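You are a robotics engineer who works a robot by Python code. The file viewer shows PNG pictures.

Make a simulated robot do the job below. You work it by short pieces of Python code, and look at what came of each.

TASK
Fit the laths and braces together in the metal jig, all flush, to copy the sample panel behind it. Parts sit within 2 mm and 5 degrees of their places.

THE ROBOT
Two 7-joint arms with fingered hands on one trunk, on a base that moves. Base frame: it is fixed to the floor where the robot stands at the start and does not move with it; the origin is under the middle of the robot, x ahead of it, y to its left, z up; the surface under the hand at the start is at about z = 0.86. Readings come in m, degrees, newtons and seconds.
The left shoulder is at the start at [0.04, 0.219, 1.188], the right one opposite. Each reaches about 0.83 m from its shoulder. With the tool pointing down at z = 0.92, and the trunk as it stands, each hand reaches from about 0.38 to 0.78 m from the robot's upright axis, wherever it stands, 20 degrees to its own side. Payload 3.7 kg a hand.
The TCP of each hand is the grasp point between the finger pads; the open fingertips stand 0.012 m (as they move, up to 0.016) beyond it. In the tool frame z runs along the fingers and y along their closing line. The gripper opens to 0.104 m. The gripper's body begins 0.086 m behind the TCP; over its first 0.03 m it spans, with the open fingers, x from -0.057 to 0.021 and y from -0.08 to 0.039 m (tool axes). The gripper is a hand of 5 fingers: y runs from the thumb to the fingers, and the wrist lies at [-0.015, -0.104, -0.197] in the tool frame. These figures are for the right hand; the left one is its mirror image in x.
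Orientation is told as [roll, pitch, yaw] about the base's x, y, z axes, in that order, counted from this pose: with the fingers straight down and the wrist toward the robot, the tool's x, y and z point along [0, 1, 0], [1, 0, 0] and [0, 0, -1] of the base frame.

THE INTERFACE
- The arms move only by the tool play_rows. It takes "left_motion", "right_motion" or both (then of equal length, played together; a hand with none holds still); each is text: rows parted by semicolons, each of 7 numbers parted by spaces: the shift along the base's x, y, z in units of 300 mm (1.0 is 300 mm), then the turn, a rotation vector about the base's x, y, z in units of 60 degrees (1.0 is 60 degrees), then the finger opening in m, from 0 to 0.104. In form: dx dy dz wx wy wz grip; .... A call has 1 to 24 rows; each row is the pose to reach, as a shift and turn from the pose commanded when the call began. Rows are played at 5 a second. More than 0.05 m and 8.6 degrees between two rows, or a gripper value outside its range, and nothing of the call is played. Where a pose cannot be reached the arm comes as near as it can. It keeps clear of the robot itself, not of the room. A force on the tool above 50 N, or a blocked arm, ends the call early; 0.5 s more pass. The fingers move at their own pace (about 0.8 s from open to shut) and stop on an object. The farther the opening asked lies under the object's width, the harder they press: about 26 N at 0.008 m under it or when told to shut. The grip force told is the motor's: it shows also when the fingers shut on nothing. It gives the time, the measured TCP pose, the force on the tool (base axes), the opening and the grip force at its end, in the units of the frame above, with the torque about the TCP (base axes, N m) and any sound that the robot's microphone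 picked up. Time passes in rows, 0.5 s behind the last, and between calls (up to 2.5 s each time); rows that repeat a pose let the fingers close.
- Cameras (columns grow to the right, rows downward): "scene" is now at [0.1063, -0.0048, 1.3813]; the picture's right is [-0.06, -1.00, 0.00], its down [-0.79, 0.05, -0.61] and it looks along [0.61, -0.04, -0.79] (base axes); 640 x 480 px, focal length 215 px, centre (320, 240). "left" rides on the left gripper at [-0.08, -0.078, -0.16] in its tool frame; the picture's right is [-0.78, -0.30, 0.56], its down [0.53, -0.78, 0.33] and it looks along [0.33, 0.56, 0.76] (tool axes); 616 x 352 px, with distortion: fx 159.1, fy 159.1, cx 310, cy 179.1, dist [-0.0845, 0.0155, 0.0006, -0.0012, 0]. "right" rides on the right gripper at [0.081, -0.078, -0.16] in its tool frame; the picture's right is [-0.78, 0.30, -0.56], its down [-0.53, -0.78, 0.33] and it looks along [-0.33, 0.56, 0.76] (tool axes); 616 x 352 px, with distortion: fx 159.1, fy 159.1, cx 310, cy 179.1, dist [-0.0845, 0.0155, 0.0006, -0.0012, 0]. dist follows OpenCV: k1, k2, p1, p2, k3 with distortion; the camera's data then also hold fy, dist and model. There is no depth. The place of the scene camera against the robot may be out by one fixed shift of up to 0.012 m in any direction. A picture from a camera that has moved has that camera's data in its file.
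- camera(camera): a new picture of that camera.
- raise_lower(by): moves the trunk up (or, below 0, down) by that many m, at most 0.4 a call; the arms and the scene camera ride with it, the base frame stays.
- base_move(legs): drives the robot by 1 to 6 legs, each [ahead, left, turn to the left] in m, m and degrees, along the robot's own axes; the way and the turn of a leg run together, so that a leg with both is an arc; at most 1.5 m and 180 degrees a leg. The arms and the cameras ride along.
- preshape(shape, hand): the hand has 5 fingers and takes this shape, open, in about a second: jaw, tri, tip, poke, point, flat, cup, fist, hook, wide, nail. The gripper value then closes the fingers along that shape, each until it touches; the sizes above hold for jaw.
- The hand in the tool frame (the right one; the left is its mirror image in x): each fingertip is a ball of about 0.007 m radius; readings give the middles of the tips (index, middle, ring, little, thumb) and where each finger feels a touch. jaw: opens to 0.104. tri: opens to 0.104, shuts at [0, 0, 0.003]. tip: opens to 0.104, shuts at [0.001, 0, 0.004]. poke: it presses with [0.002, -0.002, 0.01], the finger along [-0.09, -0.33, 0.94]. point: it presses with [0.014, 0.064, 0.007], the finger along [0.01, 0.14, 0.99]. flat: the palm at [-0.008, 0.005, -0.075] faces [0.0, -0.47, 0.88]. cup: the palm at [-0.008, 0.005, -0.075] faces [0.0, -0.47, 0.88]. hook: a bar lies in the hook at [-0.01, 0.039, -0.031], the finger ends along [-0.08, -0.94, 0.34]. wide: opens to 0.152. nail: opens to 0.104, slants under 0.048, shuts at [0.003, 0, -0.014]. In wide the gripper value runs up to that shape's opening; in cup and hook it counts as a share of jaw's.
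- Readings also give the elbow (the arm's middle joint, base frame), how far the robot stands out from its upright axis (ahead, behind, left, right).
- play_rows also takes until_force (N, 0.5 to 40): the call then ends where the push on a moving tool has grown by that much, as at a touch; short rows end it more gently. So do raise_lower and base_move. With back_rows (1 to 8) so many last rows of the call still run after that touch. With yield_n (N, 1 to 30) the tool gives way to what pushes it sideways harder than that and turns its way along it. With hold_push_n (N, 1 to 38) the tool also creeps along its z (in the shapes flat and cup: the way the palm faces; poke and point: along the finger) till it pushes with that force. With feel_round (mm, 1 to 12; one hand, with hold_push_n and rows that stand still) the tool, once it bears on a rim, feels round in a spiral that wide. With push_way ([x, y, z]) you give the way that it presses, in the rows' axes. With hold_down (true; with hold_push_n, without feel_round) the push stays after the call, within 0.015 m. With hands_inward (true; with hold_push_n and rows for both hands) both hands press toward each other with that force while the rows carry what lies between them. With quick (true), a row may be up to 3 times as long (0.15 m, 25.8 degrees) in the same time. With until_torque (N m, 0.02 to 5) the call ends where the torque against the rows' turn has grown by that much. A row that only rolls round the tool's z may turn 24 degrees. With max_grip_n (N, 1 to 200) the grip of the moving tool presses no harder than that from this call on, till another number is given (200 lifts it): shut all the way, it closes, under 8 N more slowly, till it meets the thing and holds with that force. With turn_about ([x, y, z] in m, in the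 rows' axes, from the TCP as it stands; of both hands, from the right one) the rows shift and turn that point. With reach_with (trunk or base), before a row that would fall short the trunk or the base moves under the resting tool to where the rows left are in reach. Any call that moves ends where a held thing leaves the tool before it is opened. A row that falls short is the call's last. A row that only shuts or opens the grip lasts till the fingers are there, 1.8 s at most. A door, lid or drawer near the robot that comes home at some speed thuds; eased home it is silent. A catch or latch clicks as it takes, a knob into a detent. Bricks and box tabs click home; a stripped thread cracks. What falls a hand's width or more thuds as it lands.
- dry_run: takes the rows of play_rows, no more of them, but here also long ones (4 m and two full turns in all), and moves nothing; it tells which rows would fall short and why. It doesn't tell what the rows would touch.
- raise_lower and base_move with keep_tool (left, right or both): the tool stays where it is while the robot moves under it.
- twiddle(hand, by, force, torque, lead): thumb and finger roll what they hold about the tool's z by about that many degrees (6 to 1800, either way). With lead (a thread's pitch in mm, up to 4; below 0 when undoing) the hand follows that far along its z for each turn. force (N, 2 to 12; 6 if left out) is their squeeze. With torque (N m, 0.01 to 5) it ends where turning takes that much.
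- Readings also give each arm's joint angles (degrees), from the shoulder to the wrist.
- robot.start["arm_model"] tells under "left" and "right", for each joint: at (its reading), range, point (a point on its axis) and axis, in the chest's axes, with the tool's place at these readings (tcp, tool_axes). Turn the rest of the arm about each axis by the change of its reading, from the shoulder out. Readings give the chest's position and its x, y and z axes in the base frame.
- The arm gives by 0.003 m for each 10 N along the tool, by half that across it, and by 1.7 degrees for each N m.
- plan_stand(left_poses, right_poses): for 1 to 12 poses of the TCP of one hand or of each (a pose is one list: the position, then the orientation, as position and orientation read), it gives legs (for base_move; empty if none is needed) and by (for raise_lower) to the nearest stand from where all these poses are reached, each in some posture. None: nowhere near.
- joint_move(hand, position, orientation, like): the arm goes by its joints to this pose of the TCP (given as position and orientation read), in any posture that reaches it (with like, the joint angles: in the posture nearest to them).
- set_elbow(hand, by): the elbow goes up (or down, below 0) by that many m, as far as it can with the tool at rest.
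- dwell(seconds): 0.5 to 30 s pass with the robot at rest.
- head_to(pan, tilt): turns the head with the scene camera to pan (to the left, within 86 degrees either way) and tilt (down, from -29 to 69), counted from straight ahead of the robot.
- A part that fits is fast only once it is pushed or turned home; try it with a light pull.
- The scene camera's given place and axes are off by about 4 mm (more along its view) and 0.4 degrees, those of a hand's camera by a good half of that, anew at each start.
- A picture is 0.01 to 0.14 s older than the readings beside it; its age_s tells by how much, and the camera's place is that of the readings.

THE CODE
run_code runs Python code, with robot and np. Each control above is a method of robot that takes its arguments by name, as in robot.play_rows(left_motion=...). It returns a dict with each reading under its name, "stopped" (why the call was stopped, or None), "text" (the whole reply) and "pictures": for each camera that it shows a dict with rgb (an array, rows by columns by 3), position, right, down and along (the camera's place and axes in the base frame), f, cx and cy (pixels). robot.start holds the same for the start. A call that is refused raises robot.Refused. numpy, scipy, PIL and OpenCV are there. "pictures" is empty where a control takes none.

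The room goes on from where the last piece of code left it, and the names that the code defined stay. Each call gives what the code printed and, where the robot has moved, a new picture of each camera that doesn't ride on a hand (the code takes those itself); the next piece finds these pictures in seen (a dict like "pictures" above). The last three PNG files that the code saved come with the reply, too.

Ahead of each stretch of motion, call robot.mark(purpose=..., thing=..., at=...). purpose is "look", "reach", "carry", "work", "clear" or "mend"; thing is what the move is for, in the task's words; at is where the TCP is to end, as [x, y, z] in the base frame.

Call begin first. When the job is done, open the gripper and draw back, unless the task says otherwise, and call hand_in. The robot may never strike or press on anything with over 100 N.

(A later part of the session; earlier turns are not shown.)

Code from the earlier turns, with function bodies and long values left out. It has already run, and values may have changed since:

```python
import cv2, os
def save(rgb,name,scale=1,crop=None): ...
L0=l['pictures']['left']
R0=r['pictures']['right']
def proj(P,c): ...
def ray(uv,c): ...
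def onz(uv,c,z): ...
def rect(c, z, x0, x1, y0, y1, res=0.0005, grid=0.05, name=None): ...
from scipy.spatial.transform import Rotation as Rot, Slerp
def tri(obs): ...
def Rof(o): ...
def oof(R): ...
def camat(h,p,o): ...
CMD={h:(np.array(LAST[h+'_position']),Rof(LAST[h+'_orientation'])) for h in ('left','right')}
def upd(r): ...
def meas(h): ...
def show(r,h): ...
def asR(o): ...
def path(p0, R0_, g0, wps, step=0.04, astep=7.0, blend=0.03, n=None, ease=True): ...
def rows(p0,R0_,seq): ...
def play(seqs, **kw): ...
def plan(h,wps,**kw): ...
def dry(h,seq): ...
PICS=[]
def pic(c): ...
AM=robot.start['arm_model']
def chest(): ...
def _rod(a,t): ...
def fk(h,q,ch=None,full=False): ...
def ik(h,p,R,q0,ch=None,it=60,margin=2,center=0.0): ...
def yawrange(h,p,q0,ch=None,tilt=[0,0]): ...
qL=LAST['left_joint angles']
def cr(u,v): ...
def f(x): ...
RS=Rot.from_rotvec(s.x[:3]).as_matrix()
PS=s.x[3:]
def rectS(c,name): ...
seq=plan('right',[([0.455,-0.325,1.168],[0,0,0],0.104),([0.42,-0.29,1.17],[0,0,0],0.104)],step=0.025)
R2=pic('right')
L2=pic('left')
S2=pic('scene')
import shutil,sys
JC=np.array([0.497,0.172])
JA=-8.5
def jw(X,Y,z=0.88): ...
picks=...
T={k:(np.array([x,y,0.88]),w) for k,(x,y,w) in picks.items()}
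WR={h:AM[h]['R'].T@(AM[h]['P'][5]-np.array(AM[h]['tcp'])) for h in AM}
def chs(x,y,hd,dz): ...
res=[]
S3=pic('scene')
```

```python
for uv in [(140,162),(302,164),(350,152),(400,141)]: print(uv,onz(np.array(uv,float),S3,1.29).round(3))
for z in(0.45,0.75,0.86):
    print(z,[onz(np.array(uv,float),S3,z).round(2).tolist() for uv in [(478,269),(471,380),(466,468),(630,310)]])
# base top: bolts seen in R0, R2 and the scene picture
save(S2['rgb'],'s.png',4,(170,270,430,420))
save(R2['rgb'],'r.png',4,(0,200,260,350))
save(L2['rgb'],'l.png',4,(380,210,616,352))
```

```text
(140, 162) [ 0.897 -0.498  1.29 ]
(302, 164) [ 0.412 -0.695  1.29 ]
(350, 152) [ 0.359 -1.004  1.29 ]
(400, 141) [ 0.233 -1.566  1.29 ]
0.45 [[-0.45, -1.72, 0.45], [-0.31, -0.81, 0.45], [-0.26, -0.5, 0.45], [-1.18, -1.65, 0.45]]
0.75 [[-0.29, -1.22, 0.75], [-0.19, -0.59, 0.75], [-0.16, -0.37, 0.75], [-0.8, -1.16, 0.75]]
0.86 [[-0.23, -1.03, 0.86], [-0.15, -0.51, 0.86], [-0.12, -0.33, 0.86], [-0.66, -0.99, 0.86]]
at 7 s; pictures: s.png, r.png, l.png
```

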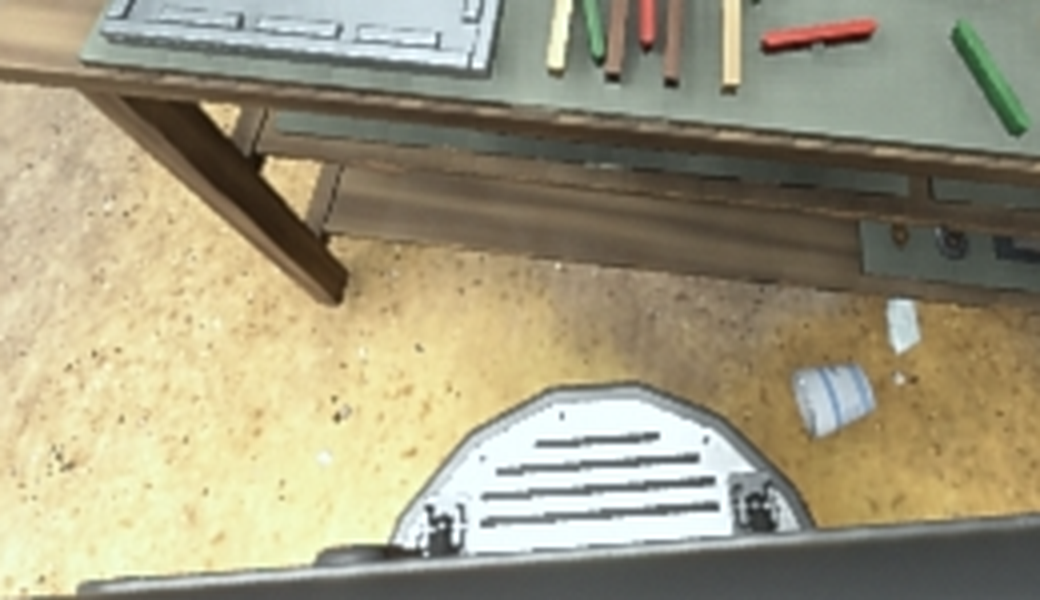

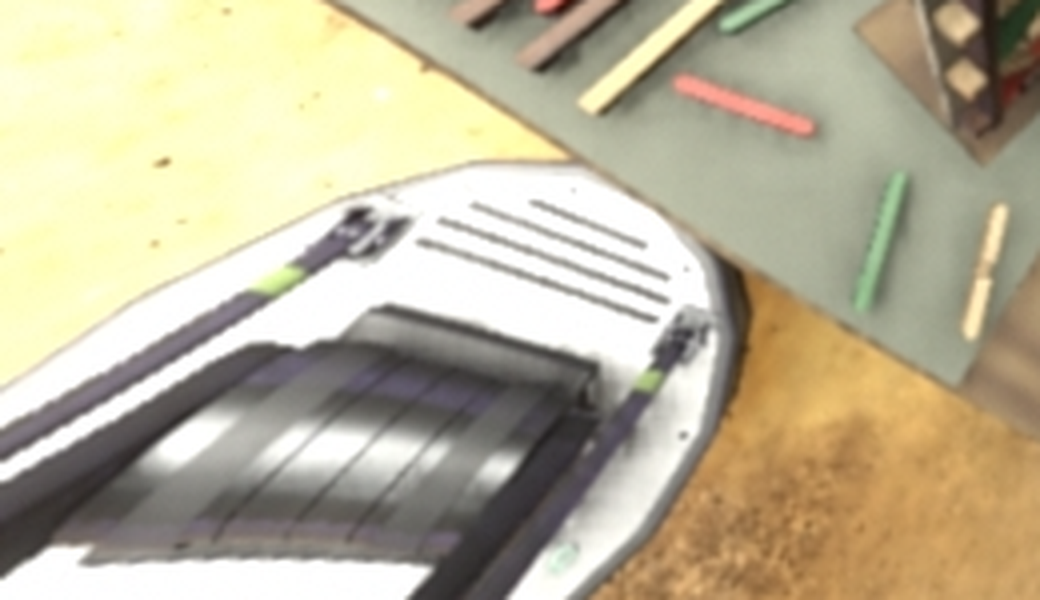

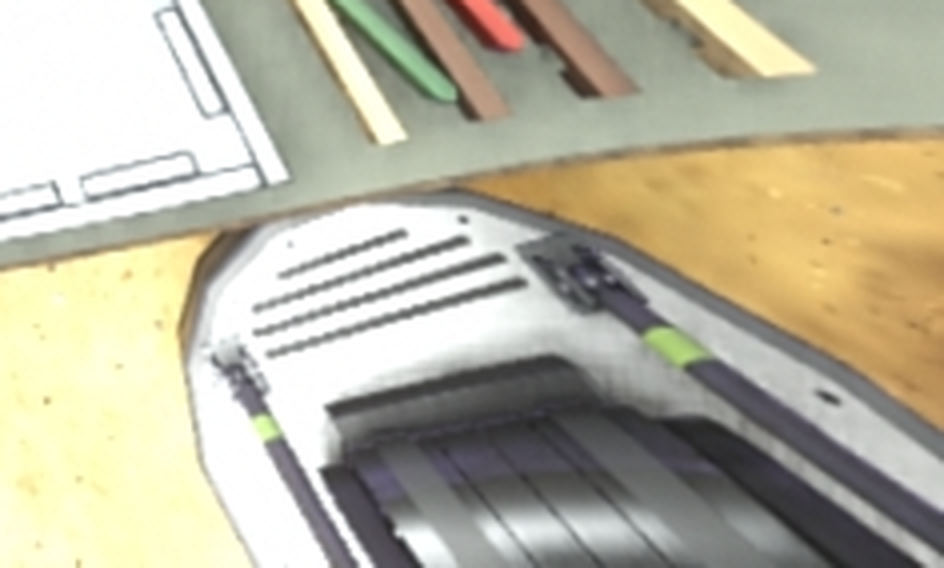

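```python
sS=lambda u,v:(170+u/4,270+v/4); sR=lambda u,v:(u/4,200+v/4); sL=lambda u,v:(380+u/4,210+v/4)
print('slat L',tri([(sS(537,444),S2),(sR(532,203),R2),(sL(280,277),L2)]))
print('slat R',tri([(sS(660,436),S2),(sR(645,246),R2),(sL(407,232),L2)]))
print('housing L',tri([(sR(370,310),R2),(sL(328,408),L2)]))
print('housing R',tri([(sR(597,368),R2),(sL(552,355),L2)]))
P=tri([(sS(537,444),S2),(sR(532,203),R2),(sL(280,277),L2)])[0]
print('outline',[onz(np.array(sS(*uv)),S2,P[2]-0.02)[:2].round(3).tolist() for uv in [(395,530),(465,435),(555,387),(640,382),(735,430),(812,520)]])
print('cup',[onz(np.array(sS(*uv)),S2,0.035)[:2].round(3).tolist() for uv in [(795,380),(820,435),(875,410),(860,365)]],'paper',onz(np.array(sS(903,325)),S2,0.0).round(3))
print('leg foot',onz(np.array(sS(335,305)),S2,0.0).round(3))
for z in(0.1,0.2,0.3): print('low shelf',z,[onz(np.array(sS(*uv)),S2,z)[:2].round(3).tolist() for uv in [(335,238),(640,272),(1000,308)]])
print('table edge',[onz(np.array(sS(*uv)),S2,0.85)[:2].round(3).tolist() for uv in [(80,85),(520,125),(1000,175)]])
```

```text
slat L (array([0.19914635, 0.06579044, 0.24962896]), [array([-1. ,  0.2]), array([-0.2,  0.4]), array([ 0.4, -0.7])])
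slat R (array([ 0.20068823, -0.06871156,  0.2627934 ]), [array([-1.3, -0.5]), array([0.2, 0.9]), array([ 0.4, -0.3])])
housing L (array([0.08381036, 0.10225839, 0.28572279]), [array([ 0.5, -0.4]), array([0.2, 0.5])])
housing R (array([ 0.07769634, -0.09936013,  0.25011695]), [array([-0.,  0.]), array([-0.1, -0. ])])
outline [[0.132, 0.215], [0.214, 0.144], [0.256, 0.041], [0.255, -0.058], [0.202, -0.162], [0.116, -0.232]]
cup [[0.272, -0.279], [0.207, -0.3], [0.231, -0.38], [0.285, -0.372]] paper [ 0.336 -0.457  0.   ]
leg foot [0.408 0.371 0.   ]
low shelf 0.1 [[0.475, 0.356], [0.406, -0.075], [0.333, -0.562]]
low shelf 0.2 [[0.446, 0.328], [0.382, -0.07], [0.316, -0.518]]
low shelf 0.3 [[0.417, 0.3], [0.359, -0.064], [0.298, -0.475]]
table edge [[0.366, 0.328], [0.322, 0.036], [0.274, -0.261]]
at 7 s; pictures: none, as the robot has not moved
```

```python
def reach(h,p,w,ch,seeds):
    best=None
    for q0 in seeds:
        q,e=ik(h,p,Rof([0,0,w]),q0,ch,center=0.3,margin=5,it=80)
        if e<1e-3: return q
    return None
seedsL=[[63,47,-78,112,36,-74,68],[68,60,-79,90,38,-72,100],[68,60,-79,90,20,-60,140],[68,70,-79,110,40,-80,20]]
for st_ in [(0.02,-0.05,-35,0.0),(0.02,-0.05,-30,0.0),(0.035,-0.055,-25,0.0),(0.01,-0.055,-38,0.0)]:
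    ch=chs(*st_); sh=ch[0]+ch[1]@AM['left']['P'][1]; out=[]
    for k,(p,w) in T.items():
        q=reach('left',p,w,ch,seedsL); d=np.linalg.norm(p+Rof([0,0,w])@WR['left']-sh)
        if q is None or d>0.585 or d<0.26: out.append((k,q is not None,round(float(d),3)))
    print(st_,sh.round(3),out)
ch=chs(0.02,-0.05,-32,0)
for k,(p,w) in T.items():
    q=reach('left',p,w,ch,seedsL)
    if q is not None: print(k,w,q.round(),fk('left',q,ch,True)[2][3].round(2))
```

```text
(0.02, -0.05, -35, 0.0) [0.176 0.108 1.189] [('G2', False, 0.246), ('Ln', False, 0.195), ('c-1-11', False, 0.191), ('c-1-10', False, 0.242), ('c-111', False, 0.223)]
(0.02, -0.05, -30, 0.0) [0.162 0.121 1.189] [('G2', True, 0.26), ('Ln', False, 0.197), ('c-1-11', False, 0.206), ('c-1-10', False, 0.249), ('c-111', False, 0.229)]
(0.035, -0.055, -25, 0.0) [0.161 0.128 1.189] [('R2', True, 0.586), ('Ln', False, 0.194), ('c-1-11', False, 0.208), ('c-1-10', False, 0.247), ('c-111', False, 0.227)]
(0.01, -0.055, -38, 0.0) [0.174 0.095 1.189] [('G2', False, 0.248), ('Ln', False, 0.204), ('c-1-11', False, 0.19), ('c-1-10', False, 0.249), ('c-111', False, 0.23)]
B3 -13 [ 52.  87. -71.  94.  62. -40.  41.] [0.36 0.37 1.17]
B4 -8.5 [ 55.  79. -70.  89.  57. -47.  46.] [0.39 0.34 1.15]
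B1 -99 [ 63.  60. -70.  78. 109. -62. -60.] [0.44 0.26 1.11]
B2 -99 [ 64.  53. -70.  74. 107. -63. -58.] [0.46 0.22 1.11]
U1 -99 [ 59.  83. -79. 118. 103. -44. -44.] [0.38 0.35 1.16]
U4 -99 [ 63.  63. -80. 116.  85. -47. -19.] [0.44 0.27 1.12]
W1 -5 [ 56.  78. -70.  73.  69. -43.  31.] [0.39 0.34 1.15]
W2 -94 [ 67.  44. -69.  65. 102. -61. -52.] [0.47 0.17 1.1 ]
R1 7 [ 61.  64. -69.  81.  45. -64.  65.] [0.43 0.28 1.12]
R2 -96 [ 69.  38. -66.  46. 104. -69. -66.] [0.47 0.14 1.1 ]
R3 -93 [ 57.  79. -81. 133.  75. -41.  -8.] [0.39 0.34 1.15]
R4 4 [  86.   20. -112.  128.   53. -106.  147.] [0.47 0.03 1.16]
G1 -100 [ 65.  54. -66.  53. 112. -74. -78.] [0.46 0.22 1.11]
G2 -83 [ 51.  88. -80. 139.  64. -35.   4.] [0.36 0.37 1.17]
G3 -115 [ 65.  56. -81. 111.  94. -53. -37.] [0.45 0.24 1.11]
G4 -76 [ 62.  30. -84. 121.  39. -69.  48.] [0.46 0.1  1.06]
W4 -77 [ 65.  19. -84. 108.  41. -67.  46.] [0.45 0.04 1.06]
Lf -8.5 [ 47.  96. -74. 116.  44. -44.  69.] [0.33 0.39 1.2 ]
Ul -98.5 [  72.  105.  -99.   87.  137.  -67. -104.] [0.28 0.41 1.21]
Ur -98.5 [ 57.  92. -81. 114. 117. -45. -63.] [0.34 0.38 1.19]
c-110 -53.5 [ 13. 125. -82. 121.  47.  22.  29.] [0.28 0.36 1.35]
c1-11 36.5 [ 54.  74. -73. 124.  40. -98. 118.] [0.4  0.32 1.13]
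c1-10 -53.5 [ 51.  95. -76. 115.  82. -29.   0.] [0.33 0.39 1.2 ]
c111 36.5 [ 45.  97. -72. 120.  41. -72. 109.] [0.33 0.39 1.21]
c110 -53.5 [ 65. 105. -93.  98. 126. -33. -53.] [0.28 0.41 1.22]
at 7 s; pictures: none, as the robot has not moved
```

```python
robot.mark(purpose='look',thing='jig and laths',at=list(CMD['left'][0]))
r=upd(robot.head_to(pan=5,tilt=50))
S4=pic('scene')
src=r'''
import numpy as np, cv2, time
import scipy.sparse as sp
from scipy.spatial.transform import Rotation as Rot
SS=4
_RAY={}
def normrays(c):
    key=(c['f'],c['cx'],c['rgb'].shape)
    if key not in _RAY:
        H,W=c['rgb'].shape[:2]
        u=(np.arange(W*SS)+0.5)/SS-0.5+PXO; v=(np.arange(H*SS)+0.5)/SS-0.5+PXO
        x0,y0=np.meshgrid((u-c['cx'])/c['f'],(v-c['cy'])/c.get('fy',c['f'])); x,y=x0.copy(),y0.copy()
        if c.get('dist') is not None:
            k1,k2,p1,p2,k3=c['dist']
            for i in range(25):
                r2=x*x+y*y; rad=1+k1*r2+k2*r2*r2+k3*r2**3
                x,y=(x0-(2*p1*x*y+p2*(r2+2*x*x)))/rad,(y0-(p1*(r2+2*y*y)+2*p2*x*y))/rad
        _RAY[key]=np.stack([x,y,np.ones_like(x)],-1).astype(np.float32)
    return _RAY[key]
PXO=0.0
def pc(Q,c):
    z=np.maximum(Q[...,2],1e-3); x=Q[...,0]/z; y=Q[...,1]/z
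    if c.get('dist') is not None:
        k1,k2,p1,p2,k3=c['dist']; r2=x*x+y*y; rad=1+k1*r2+k2*r2*r2+k3*r2**3
        x,y=x*rad+2*p1*x*y+p2*(r2+2*x*x), y*rad+p1*(r2+2*y*y)+2*p2*x*y
    return np.stack([c['cx']+c['f']*x-PXO, c['cy']+c.get('fy',c['f'])*y-PXO],-1)
def campose(c,P):
    R=np.array([c['right'],c['down'],c['along']]).T; U,_,V=np.linalg.svd(R); R=U@V
    m=np.array([P.get('cam_%s_%d'%(c['name'],i),0.) for i in range(6)])
    e=np.array([P.get('pic%d_%d'%(c['id'],i),0.) for i in range(6)])
    p=c['position']+R@m[:3]+e[:3]
    R=Rot.from_rotvec(e[3:]).as_matrix()@R@Rot.from_rotvec(m[3:]).as_matrix()
    return p,R
def fixed(c,P):
    p,R=campose(c,P); d=dict(c); d.update(position=p,right=R[:,0],down=R[:,1],along=R[:,2]); return d
_E=np.array([[a,b,c] for a in np.linspace(-1,1,7) for b in np.linspace(-1,1,7) for c in(-1,1) if abs(a)==1 or abs(b)==1])
def render(c,p,R,C,A,roi):
    u0,v0,u1,v1=roi; D=normrays(c)[v0*SS:v1*SS,u0*SS:u1*SS]; H,W=D.shape[:2]
    Z=np.full((H,W),9.,np.float32); Lb=np.full((H,W),-1,np.int32)
    Cc=(C-p)@R; Ac=np.einsum('ji,njk->nik',R,A)
    Q=Cc[:,None]+np.einsum('nik,mk->nmi',Ac,_E); UV=np.clip((pc(Q,c)-[u0,v0]+0.5)*SS-0.5,-2e4,2e4)
    Ai=np.linalg.inv(Ac)
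    for n in range(len(C)):
        if Q[n,:,2].max()<0.01: continue
        uv=UV[n]; lo=np.maximum(np.floor(uv.min(0)).astype(int)-3,0); hi=np.minimum(np.ceil(uv.max(0)).astype(int)+4,[W,H])
        if (hi<=lo).any(): continue
        m=np.zeros((hi[1]-lo[1],hi[0]-lo[0]),np.uint8); hull=cv2.convexHull(np.round(uv-lo).astype(np.int32))
        cv2.fillConvexPoly(m,hull,1); cv2.polylines(m,[hull],True,1,5)
        ii,jj=np.nonzero(m); ii+=lo[1]; jj+=lo[0]
        d=D[ii,jj]@Ai[n].T.astype(np.float32); o=(-Ai[n]@Cc[n]).astype(np.float32)
        with np.errstate(all='ignore'):
            inv=1/d; a=-o*inv; b=np.abs(inv); t0=a-b; t1=a+b
        te=np.maximum(np.maximum(t0[:,0],t0[:,1]),t0[:,2]); tx=np.minimum(np.minimum(t1[:,0],t1[:,1]),t1[:,2])
        ok=(te<tx)&(te>0)&(te<Z[ii,jj]-1e-6)
        k=t0[ok].argmax(1); s=d[ok][np.arange(len(k)),k]<0
        Z[ii[ok],jj[ok]]=te[ok]; Lb[ii[ok],jj[ok]]=n*6+k*2+s
    return Z,Lb,D,Cc,Ac,Ai
def blur(M,s):
    k=int(2*np.ceil(2.6*s)+1); out=[cv2.GaussianBlur(np.ascontiguousarray(M[...,i:i+256]),(k,k),s).reshape(M.shape[0],M.shape[1],-1) for i in range(0,M.shape[2],256)]
    return out[0] if len(out)==1 else np.concatenate(out,-1)
SIG={'scene':0.6,'left':0.8,'right':0.8}
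def viewsys(c,P,scene,free,focus=None,hp=3.0,extra=0.0,jac=True,pad=5):
    C,A,G,own=scene(P,c); p,R=campose(c,P); Hh,Ww=c['rgb'].shape[:2]
    sel=np.array([focus is None or o in focus for o in own])
    Q=(C[sel][:,None]+np.einsum('nik,mk->nmi',A[sel],_E)-p)@R; uv=pc(Q,c).reshape(-1,2)
    u0,v0=np.maximum(np.floor(uv.min(0)).astype(int)-pad-4,0); u1,v1=np.minimum(np.ceil(uv.max(0)).astype(int)+pad+4,[Ww,Hh])
    if u1-u0<8 or v1-v0<8: return None
    roi=(u0,v0,u1,v1); h,w=v1-v0,u1-u0
    Z,Lb,D,Cc,Ac,Ai=render(c,p,R,C,A,roi)
    gl=np.r_[np.array([[hash((g,f)) if not isinstance(g,tuple) else hash(g[f]) for f in range(6)] for g in G]).ravel(),0]
    _,gi=np.unique(gl,return_inverse=True); Gi=gi[Lb]
    near=np.r_[np.repeat(sel,6),False][Lb].reshape(h,SS,w,SS).any((1,3)).astype(np.uint8)
    mask=cv2.dilate(near,cv2.getStructuringElement(2,(2*pad+1,2*pad+1))).astype(np.float32)
    if c.get('mask') is not None: mask*=c['mask'][v0:v1,u0:u1]
    mask[:2]=0; mask[-2:]=0; mask[:,:2]=0; mask[:,-2:]=0
    if mask.sum()<30: return None
    pix=(np.arange(h*SS)//SS)[:,None]*w+(np.arange(w*SS)//SS)[None]
    big=cv2.dilate(mask,np.ones((7,7),np.uint8)).ravel()>0
    used=np.unique(Gi[big[pix]]); mp=np.zeros(gi.max()+1,int); mp[used]=np.arange(len(used)); Gi=mp[Gi]; ng=len(used)
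    Cv=(np.bincount((pix*ng+Gi).ravel(),minlength=h*w*ng).reshape(h,w,ng)/SS**2).astype(np.float32)
    I=c['rgb'][v0:v1,u0:u1].astype(np.float32); sg=np.hypot(c.get('sig',SIG[c['name']]),extra)
    if extra: I=blur(I,extra)
    idx=np.flatnonzero(mask>0); m3=mask[...,None]; den=np.maximum(blur(m3,hp),1e-3)
    def HP(M): return (M-0.9*blur(M*m3,hp)/den).reshape(h*w,-1)[idx]
    Cb=blur(Cv,sg); X=HP(Cb).astype(float); Y=HP(I).astype(float)
    area=Cb.reshape(h*w,-1)[idx]; c0=(area.T@I.reshape(-1,3)[idx])/(area.sum(0)[:,None]+1e-6)
    wt=np.ones(len(idx)); lam=0.03
    for it in range(3):
        Xw=X*wt[:,None]; N=Xw.T@X+lam*np.eye(ng); col=np.linalg.solve(N,Xw.T@Y+lam*c0)
        r=Y-X@col; e=np.sqrt((r**2).mean(1)); wt=1/(1+(e/ROB)**2)
    cost=(ROB**2*np.log1p((e/ROB)**2)).mean()
    out=dict(roi=roi,cost=cost,n=len(idx),synth=Cb@col.astype(np.float32),I=I,mask=mask,Gi=Gi)
    if not jac: return out
    col=np.clip(col,-20,330)
    B=[]
    for ax in(0,1):
        i,j=np.nonzero((Gi[:,1:]!=Gi[:,:-1]) if ax==0 else (Gi[1:]!=Gi[:-1])); i2,j2=(i,j+1) if ax==0 else (i+1,j)
        f=Z[i,j]<=Z[i2,j2]; a=np.where(f,i,i2); b=np.where(f,j,j2)
        B.append((np.full(len(i),ax),pix[i,j],pix[i2,j2],col[Gi[i,j]]-col[Gi[i2,j2]],D[a,b]*Z[a,b][:,None],Lb[a,b]//6))
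    ax,p1,p2,dc,Q,bn=[np.concatenate(x) for x in zip(*B)]; Q=Q.astype(float); nb=len(ax); ar=np.arange(nb)
    xi=np.einsum('nik,nk->ni',Ai[bn],Q-Cc[bn]); uv=pc(Q,c)[ar,ax]
    Jp=np.stack([(pc(Q+1e-6*np.eye(3)[k],c)[ar,ax]-uv)/1e-6 for k in range(3)],1); Jw=Jp@R.T; Pw=Q@R.T+p
    cols=[]; F=[]
    for k,nm in enumerate(free):
        P2=dict(P); P2[nm]=P.get(nm,0.)+1e-6
        if nm.startswith(('cam_','pic')):
            if not(nm.startswith('cam_'+c['name']) or nm.startswith('pic%d_'%c['id'])): continue
            pp,RR=campose(c,P2); fl=(((Pw-pp)@RR-Q)*Jp).sum(1)/1e-6
            C2,A2,_,_=scene(P2,c) if c.get('held') else (C,A,0,0)
            if c.get('held'): fl=fl+(((C2-C)[bn]+np.einsum('nik,nk->ni',(A2-A)[bn],xi))*Jw).sum(1)/1e-6
        else:
            C2,A2,_,_=scene(P2,c); fl=(((C2-C)[bn]+np.einsum('nik,nk->ni',(A2-A)[bn],xi))*Jw).sum(1)/1e-6
        if np.abs(fl).max()>0: cols.append(k); F.append(fl)
    if not cols: return None
    F=np.array(F).T; Hm=np.zeros((len(cols),)*2); g=np.zeros(len(cols)); Xw=X*wt[:,None]; N=Xw.T@X+lam*np.eye(ng)
    for ch in range(3):
        Sm=sp.csr_matrix((np.r_[dc[:,ch],dc[:,ch]]/(2*SS),(np.r_[p1,p2],np.r_[ar,ar])),shape=(h*w,nb))
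        J=HP(blur((Sm@F).astype(np.float32).reshape(h,w,-1),sg)).astype(float)
        XJ=Xw.T@J; Hm+=(J*wt[:,None]).T@J-XJ.T@np.linalg.solve(N,XJ); g+=J.T@(wt*r[:,ch])
    s2=NOISE**2
    out.update(H=Hm/s2,g=g/s2,cols=np.array(cols)); return out
ROB=14.; NOISE=40.
def fit(views,P,scene,free,iters=5,focus=None,extra=0.0,prior0=None,verbose=True,pad=5,gain=1.3):
    names=list(free); sig=np.array([free[n] for n in names]); x0=np.array([(prior0 or {}).get(n,0. if n.startswith('pic') else P.get(n,0.)) for n in names])
    for it in range(iters):
        x=np.array([P.get(n,0.) for n in names]); H=np.diag(1/sig**2); g=(x0-x)/sig**2; cs=[]
        ex=extra[min(it,len(extra)-1)] if isinstance(extra,(list,tuple)) else extra
        for c in views:
            o=viewsys(c,P,scene,names,focus,extra=ex,hp=3+2*ex,pad=pad+int(2*ex))
            if o is None: continue
            H[np.ix_(o['cols'],o['cols'])]+=o['H']; g[o['cols']]+=o['g']; cs.append(round(float(o['cost']),1)); c['last']=o
        dx=np.linalg.solve(H,g)*gain
        for n,v in zip(names,x+dx): P[n]=float(v)
        if verbose and (it==0 or it==iters-1): print('it',it,'cost',cs,'step',round(float(np.abs(dx).max()),5))
    return dict(zip(names,np.sqrt(np.diag(np.linalg.inv(H)))))
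def overlay(c,P,scene,roi,scale=4,name=None,col=(255,0,255)):
    from PIL import Image
    C,A,G,own=scene(P,c); p,R=campose(c,P); Z,Lb,*_=render(c,p,R,C,A,roi)
    gl=np.r_[np.array([[hash((g,f)) if not isinstance(g,tuple) else hash(g[f]) for f in range(6)] for g in G]).ravel(),0][Lb]
    im=cv2.resize(np.ascontiguousarray(c['rgb'][roi[1]:roi[3],roi[0]:roi[2]]),None,fx=scale,fy=scale,interpolation=cv2.INTER_CUBIC)
    i,j=np.nonzero(gl[:,1:]!=gl[:,:-1]); im[((i+.5)*scale/SS).astype(int),np.minimum(((j+1)*scale/SS).astype(int),im.shape[1]-1)]=col
    i,j=np.nonzero(gl[1:]!=gl[:-1]); im[np.minimum(((i+1)*scale/SS).astype(int),im.shape[0]-1),((j+.5)*scale/SS).astype(int)]=col
    if name: Image.fromarray(im).save(name)
    return im
'''
open('vis.py','w').write(src)
import importlib,sys; sys.path.insert(0,os.getcwd()); import vis; importlib.reload(vis)
save(L2['rgb'],'l.png',7,(295,110,470,300))
save(S4['rgb'],'s.png',9,(215,180,355,310))
save(R0['rgb'],'r.png',6,(0,60,230,250))
```

```text
at 9 s; pictures: scene, l.png, s.png, r.png
```

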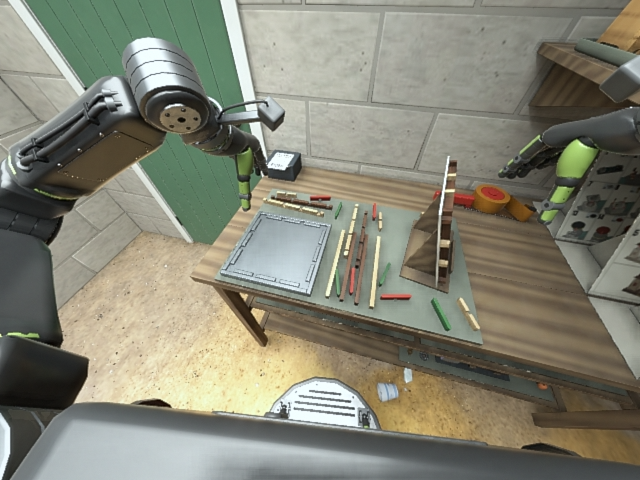

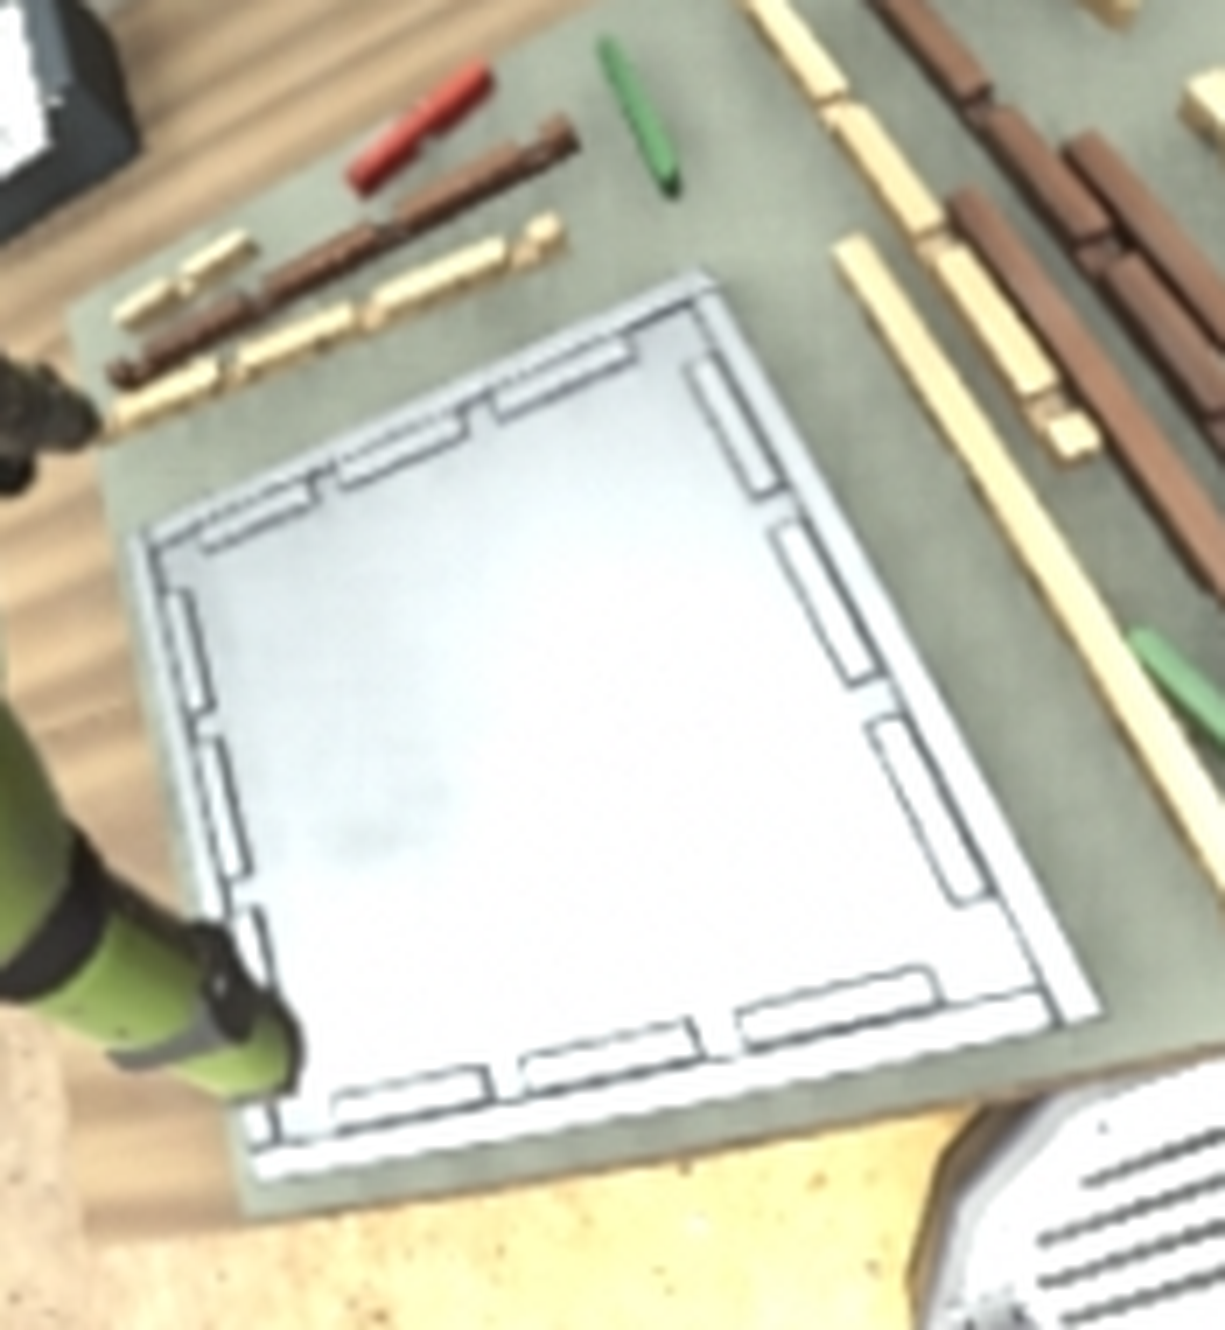

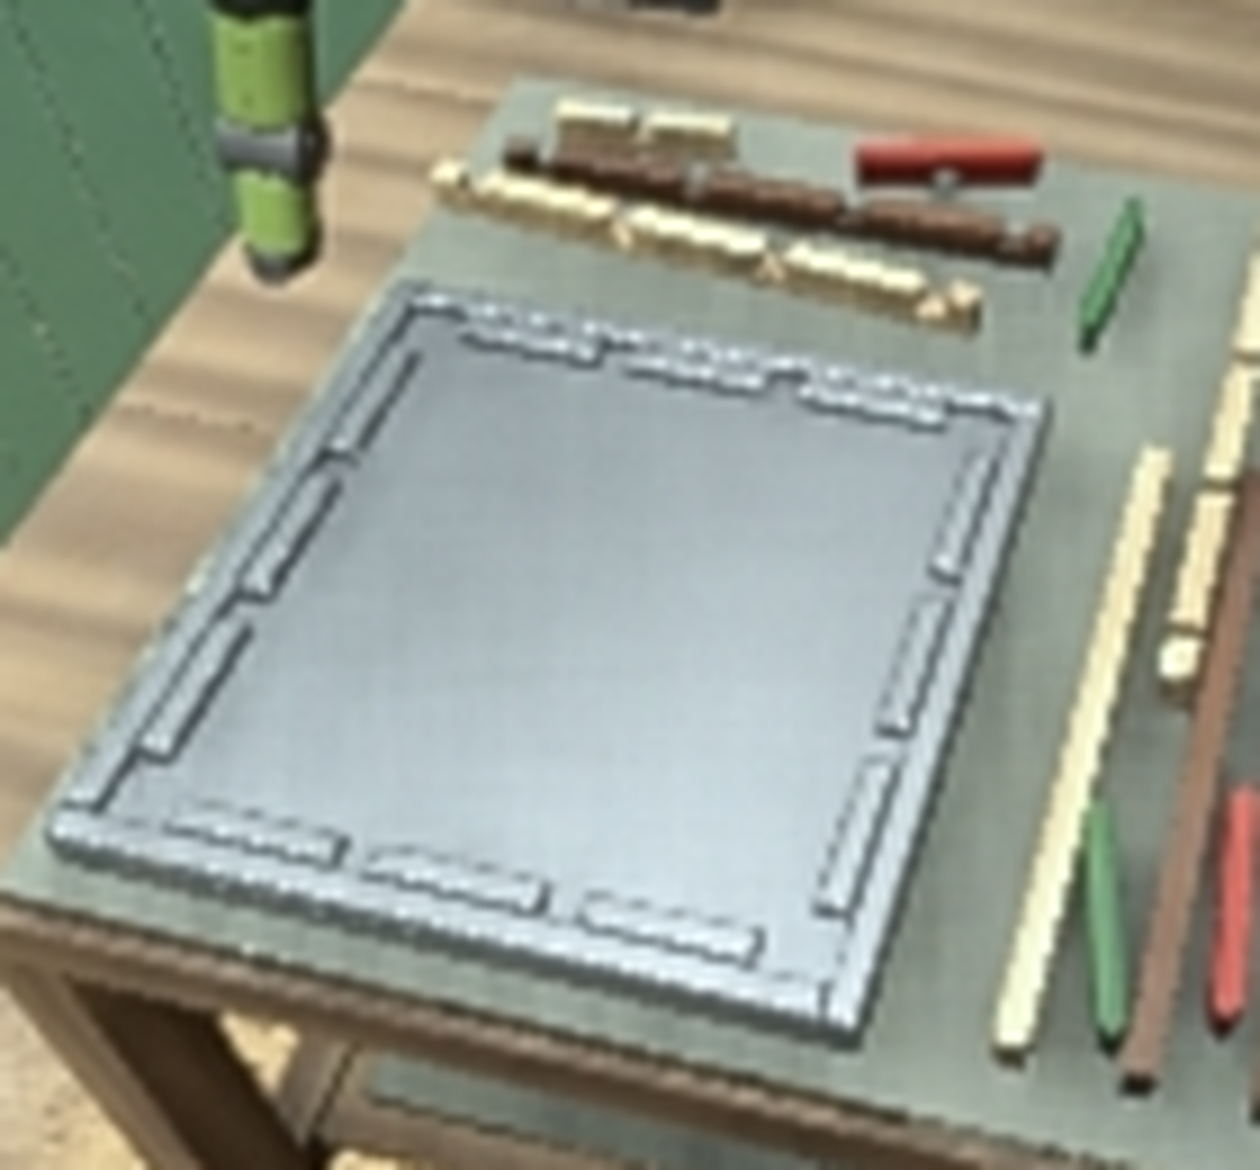

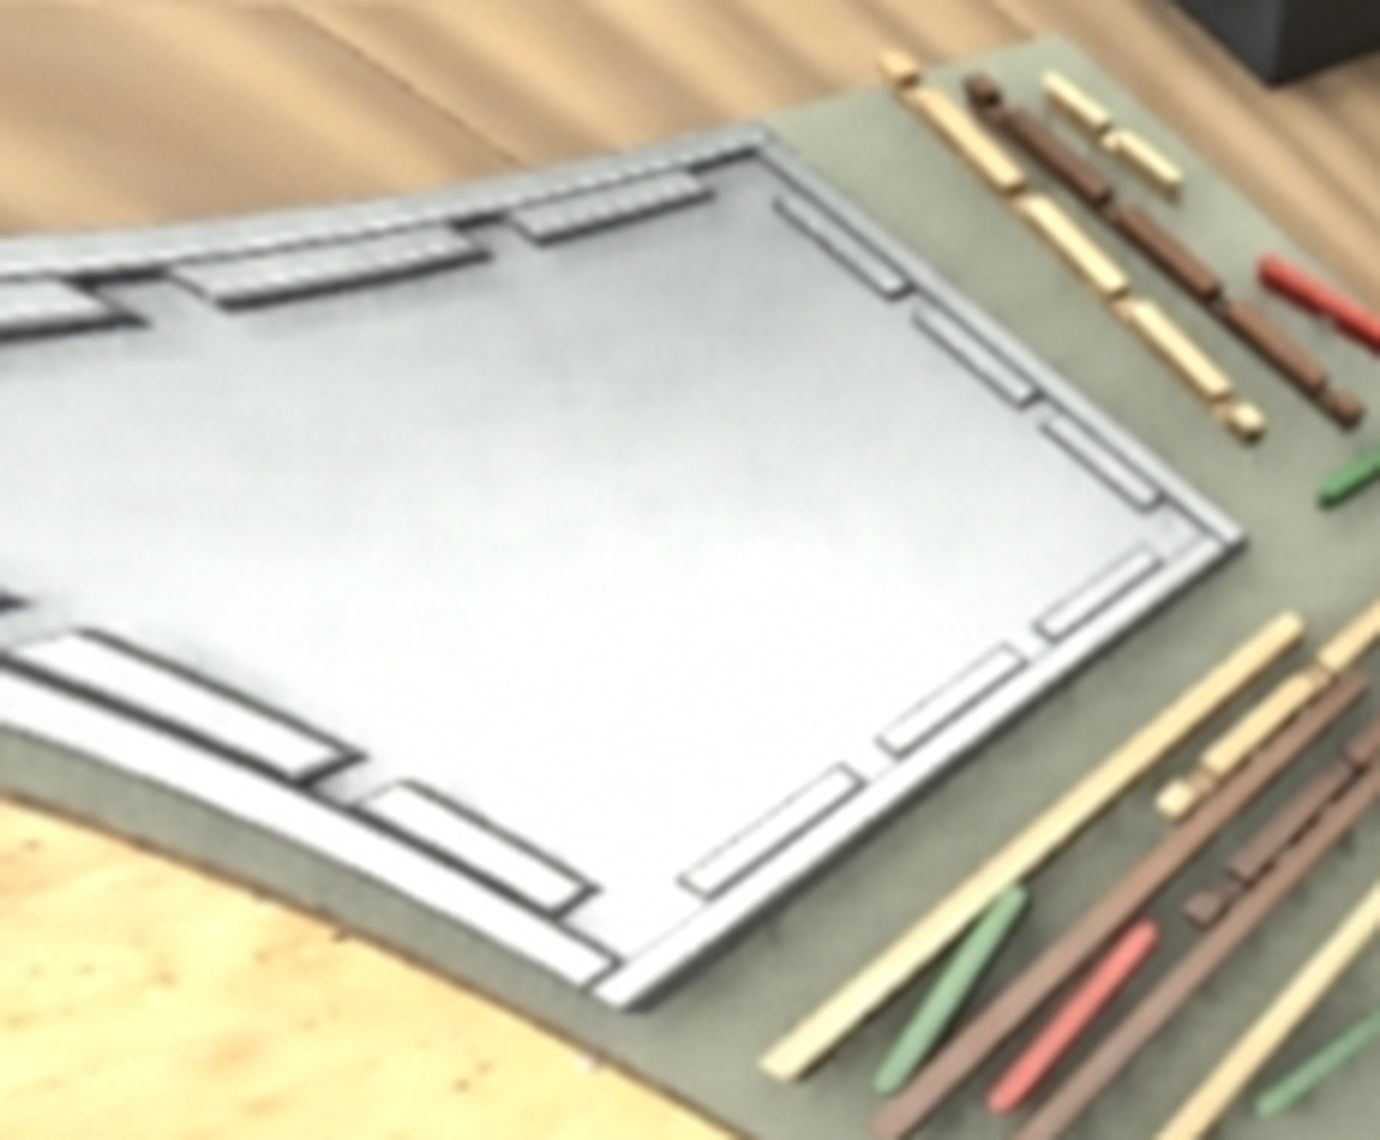

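```python
def Rz(a): c,s=np.cos(a),np.sin(a); return np.array([[c,-s,0],[s,c,0],[0,0,1.]])
def Rpart(P,k):
    a,r,p=P[k+'_a'],P.get(k+'_r',0.),P.get(k+'_p',0.)
    if r==0 and p==0: return Rz(a)
    return Rz(a)@np.array([[np.cos(p),0,np.sin(p)],[0,1,0],[-np.sin(p),0,np.cos(p)]])@np.array([[1,0,0],[0,np.cos(r),-np.sin(r)],[0,np.sin(r),np.cos(r)]])
def cpart(P,k): return np.array([P[k+'_x'],P[k+'_y'],P['zt']+P.get(k+'_z',0.)+(P['jt'] if '@j' in k else 0)+P['H' if k[0] in 'BU' else 'Hb']/2])
R45=Rz(np.pi/4)
def local(P,t):
    out=[]
    def bx(x0,x1,w,z0,z1,tag): out.append((np.array([(x0+x1)/2,0,(z0+z1)/2]),np.diag([(x1-x0)/2,w/2,(z1-z0)/2]),tag))
    if t in'BU':
        L,w,H,s,nw=P['L'],P['w'],P['H'],P['pitch'],P['nw']; e=[-L/2]+[v for i in(-1.5,-.5,.5,1.5) for v in(i*s-nw/2,i*s+nw/2)]+[L/2]
        up=t=='B'
        bx(-L/2,L/2,w,*((-H/2,0) if up else (0,H/2)),'n' if up else 't')
        for i in range(5): bx(e[2*i],e[2*i+1],w,*((0,H/2) if up else (-H/2,0)),'t')
    else:
        L,w,H,nw=P['Lb'],P['wb'],P['Hb'],P['nb']; a=L/2-w/2
        if t=='G': bx(-a,a,w,-H/2,H/2,'t')
        else:
            up=t=='W'; bx(-a,a,w,*((-H/2,0) if up else (0,H/2)),'n' if up else 't')
            for x0,x1 in((-a,-nw/2),(nw/2,a)): bx(x0,x1,w,*((0,H/2) if up else (-H/2,0)),'t')
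        for s in(-1,1): out.append((np.array([s*a,0,0]),R45@np.diag([w/2**1.5,w/2**1.5,H/2]),'d'))
    return np.array([o[0] for o in out]),np.array([o[1] for o in out]),[o[2] for o in out]
def jiglocal(P):
    out=[]; W,Wi,t,h,hb,ch=P['jW'],P['jWi'],P['jt'],P['jh'],P['jhb'],P['jc']
    out.append((np.array([0,0,t/2]),np.diag([W/2,W/2,t/2]),('jp0','jp1','jp2','jp3','x','jfloor')))
    for k in range(4):
        R=Rz(k*np.pi/2); tw=(W-Wi)/2
        def bx(x0,x1,y0,y1,z1,g): out.append((R@np.array([(x0+x1)/2,(y0+y1)/2,(t+z1)/2]),R@np.diag([(x1-x0)/2,(y1-y0)/2,(z1-t)/2]),g))
        f=lambda n:tuple('j%s%d%d'%(n,k,i) for i in range(6))
        bx(Wi/2,W/2,-W/2+1e-5,W/2-1e-5,t+h-ch,('jw%d'%k,'jo%d'%k,'jo%d'%((k+3)%4),'jo%d'%((k+1)%4),'x','jwc%d'%k))
        bx(Wi/2+ch,W/2,-W/2+2e-5,W/2-2e-5,t+h,('jwc%d'%k,'jo%d'%k,'jo%d'%((k+3)%4),'jo%d'%((k+1)%4),'x','jtop%d'%k))
        for i in(-1,0,1):
            y=i*P['pitch']; l=(P['pitch']-P['jg'])/2
            bx(Wi/2-P['jb'],Wi/2,y-l,y+l,t+hb-ch,f('b')[:5]+('jbc%d'%k,))
            bx(Wi/2-P['jb']+ch,Wi/2,y-l+ch,y+l-ch,t+hb,f('b')[:5]+('jbt%d'%k,))
    return np.array([o[0] for o in out]),np.array([o[1] for o in out]),[o[2] for o in out]
_LC={}
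LK=('L','w','H','pitch','nw','Lb','wb','Hb','nb'); JK=('jW','jWi','jt','jh','jhb','jc','jg','jb','pitch')
def cached(key,fn):
    if key not in _LC:
        if len(_LC)>3000: _LC.clear()
        _LC[key]=fn()
    return _LC[key]
def scene(P,c):
    Cs=[np.array([[0.5,0,P['zt']-0.01]])]; As=[np.diag([0.001,0.001,0.001])[None]]; G=['mat']; own=['mat']
    lc,la,g=cached(tuple(P[k] for k in JK),lambda:jiglocal(P)); R=Rz(P['J_a'])
    Cs.append(lc@R.T+[P['J_x'],P['J_y'],P['zt']]); As.append(R@la); G+=g; own+=['J']*len(g)
    lk=tuple(P[k] for k in LK)
    for k in c['state'].values():
        if k is None: continue
        lc,la,tg=cached((k[0],lk),lambda:local(P,k[0])); R=Rpart(P,k)
        Cs.append(lc@R.T+cpart(P,k)); As.append(R@la); own+=[k]*len(tg)
        G+=cached((k,'g'),lambda:[tuple((k,'d',i) if t=='d' and i<4 else (k,'n') if t=='n' and i==5 else (k,i) for i in range(6)) for t in tg])
    return np.concatenate(Cs),np.concatenate(As),G,own
P=dict(zt=0.86,L=0.24,w=0.01,H=0.018,pitch=0.07,nw=0.011,Lb=0.082,wb=0.008,Hb=0.018,nb=0.009,jW=0.262,jWi=0.242,jt=0.004,jh=0.005,jhb=0.005,jc=0.001,jg=0.011,jb=0.009)
# ends of the tops as read in the rectified right picture R0 (plane 0.865)
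E={'B3':((0.722,0.296),(0.660,0.060)),'B4':((0.738,0.270),(0.703,0.032)),'B1':((0.48,-0.02),(0.722,-0.058)),'B2':((0.447,-0.055),(0.688,-0.092)),
'U1':((0.343,0.026),(0.587,-0.012)),'U2':((0.337,-0.012),(0.58,-0.05)),'U3':((0.332,-0.05),(0.574,-0.088)),'U4':((0.324,-0.088),(0.567,-0.127)),
'W1':((0.768,0.258),(0.76,0.176)),'W2':((0.602,-0.135),(0.686,-0.141)),'R1':((0.748,0.122),(0.757,0.04)),'R2':((0.651,-0.118),(0.733,-0.126)),
'R3':((0.357,-0.037),(0.441,-0.042)),'R4':((0.358,-0.113),(0.363,-0.196)),'G1':((0.646,0.014),(0.728,0.0)),'G2':((0.35,-0.004),(0.433,0.005)),'G3':((0.392,-0.117),(0.467,-0.15))}
def setends(k,a,b):
    m=(a+b)/2; P[k+'_x'],P[k+'_y']=m[:2]; P[k+'_a']=float(np.arctan2(b[1]-a[1],b[0]-a[0]))
for k,(a,b) in E.items(): setends(k,*[onz(proj([*e,0.865],R0),R0,0.878) for e in(a,b)])
setends('G4',onz(np.array([246.,313]),R0,0.878),onz(np.array([252.,276]),R0,0.878))
setends('W4',onz(np.array([271.,318]),R0,0.878),onz(np.array([276.,282]),R0,0.878))
setends('W3',*[onz(proj([*e,0.865],L0),L0,0.878) for e in((0.697,-0.302),(0.693,-0.385))])
P.update(J_x=0.497,J_y=0.18,J_a=np.radians(-8.6))
PARTS=list(E)+['G4','W4','W3']; STATE={k:k for k in PARTS}
def handmask(h):
    m=np.ones((352,616),np.uint8)
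    if h=='right': poly=[(308,160),(345,146),(372,150),(420,178),(445,206),(480,205),(530,224),(616,228),(616,352),(420,352),(408,310),(385,275),(356,238),(325,262),(285,272),(277,256),(312,222),(330,196),(310,180)]
    else: poly=[(314,166),(272,144),(245,148),(198,172),(172,206),(130,205),(88,222),(0,228),(0,352),(190,352),(208,310),(232,275),(260,240),(295,264),(335,274),(344,256),(310,222),(288,196),(312,180)]
    cv2.fillPoly(m,[np.array(poly,np.int32)],0); return m
def samplemask(c):
    m=np.ones(c['rgb'].shape[:2],np.uint8)
    pts=np.array([PS+RS@[a,b,n] for a in np.linspace(-0.128,0.128,7) for b in(-0.128,0,0.128) for n in(0.003,-0.027)]+[[0.435,-0.18,0.86],[0.66,-0.26,0.86],[0.388,-0.295,0.86],[0.615,-0.38,0.86]])
    uv=proj(pts,c); uv=uv[np.isfinite(uv).all(1)]
    if len(uv)>3 and np.abs(uv).max()<3000:
        hull=cv2.convexHull(uv.round().astype(np.int32)); cv2.fillConvexPoly(m,hull,0); cv2.polylines(m,[hull],True,0,5)
    return m
def prep(c):
    c['id']=[i for i,d in enumerate(PICS) if d is c][0]; c.setdefault('state',dict(STATE))
    c['mask']=samplemask(c)*(handmask(c['name']) if c['name']!='scene' else 1); return c
for c in PICS: prep(c)
print([(c['id'],c['name']) for c in PICS])
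vis.overlay(R0,P,scene,(0,55,300,330),4,'r.png'); vis.overlay(L2,P,scene,(295,60,616,300),4,'l.png'); vis.overlay(S4,P,scene,(210,180,490,340),4,'s.png')
```

```text
[(0, 'scene'), (1, 'left'), (2, 'right'), (3, 'right'), (4, 'scene'), (5, 'right'), (6, 'left'), (7, 'scene'), (8, 'scene'), (9, 'scene')]
at 9 s; pictures: r.png, l.png, s.png
```

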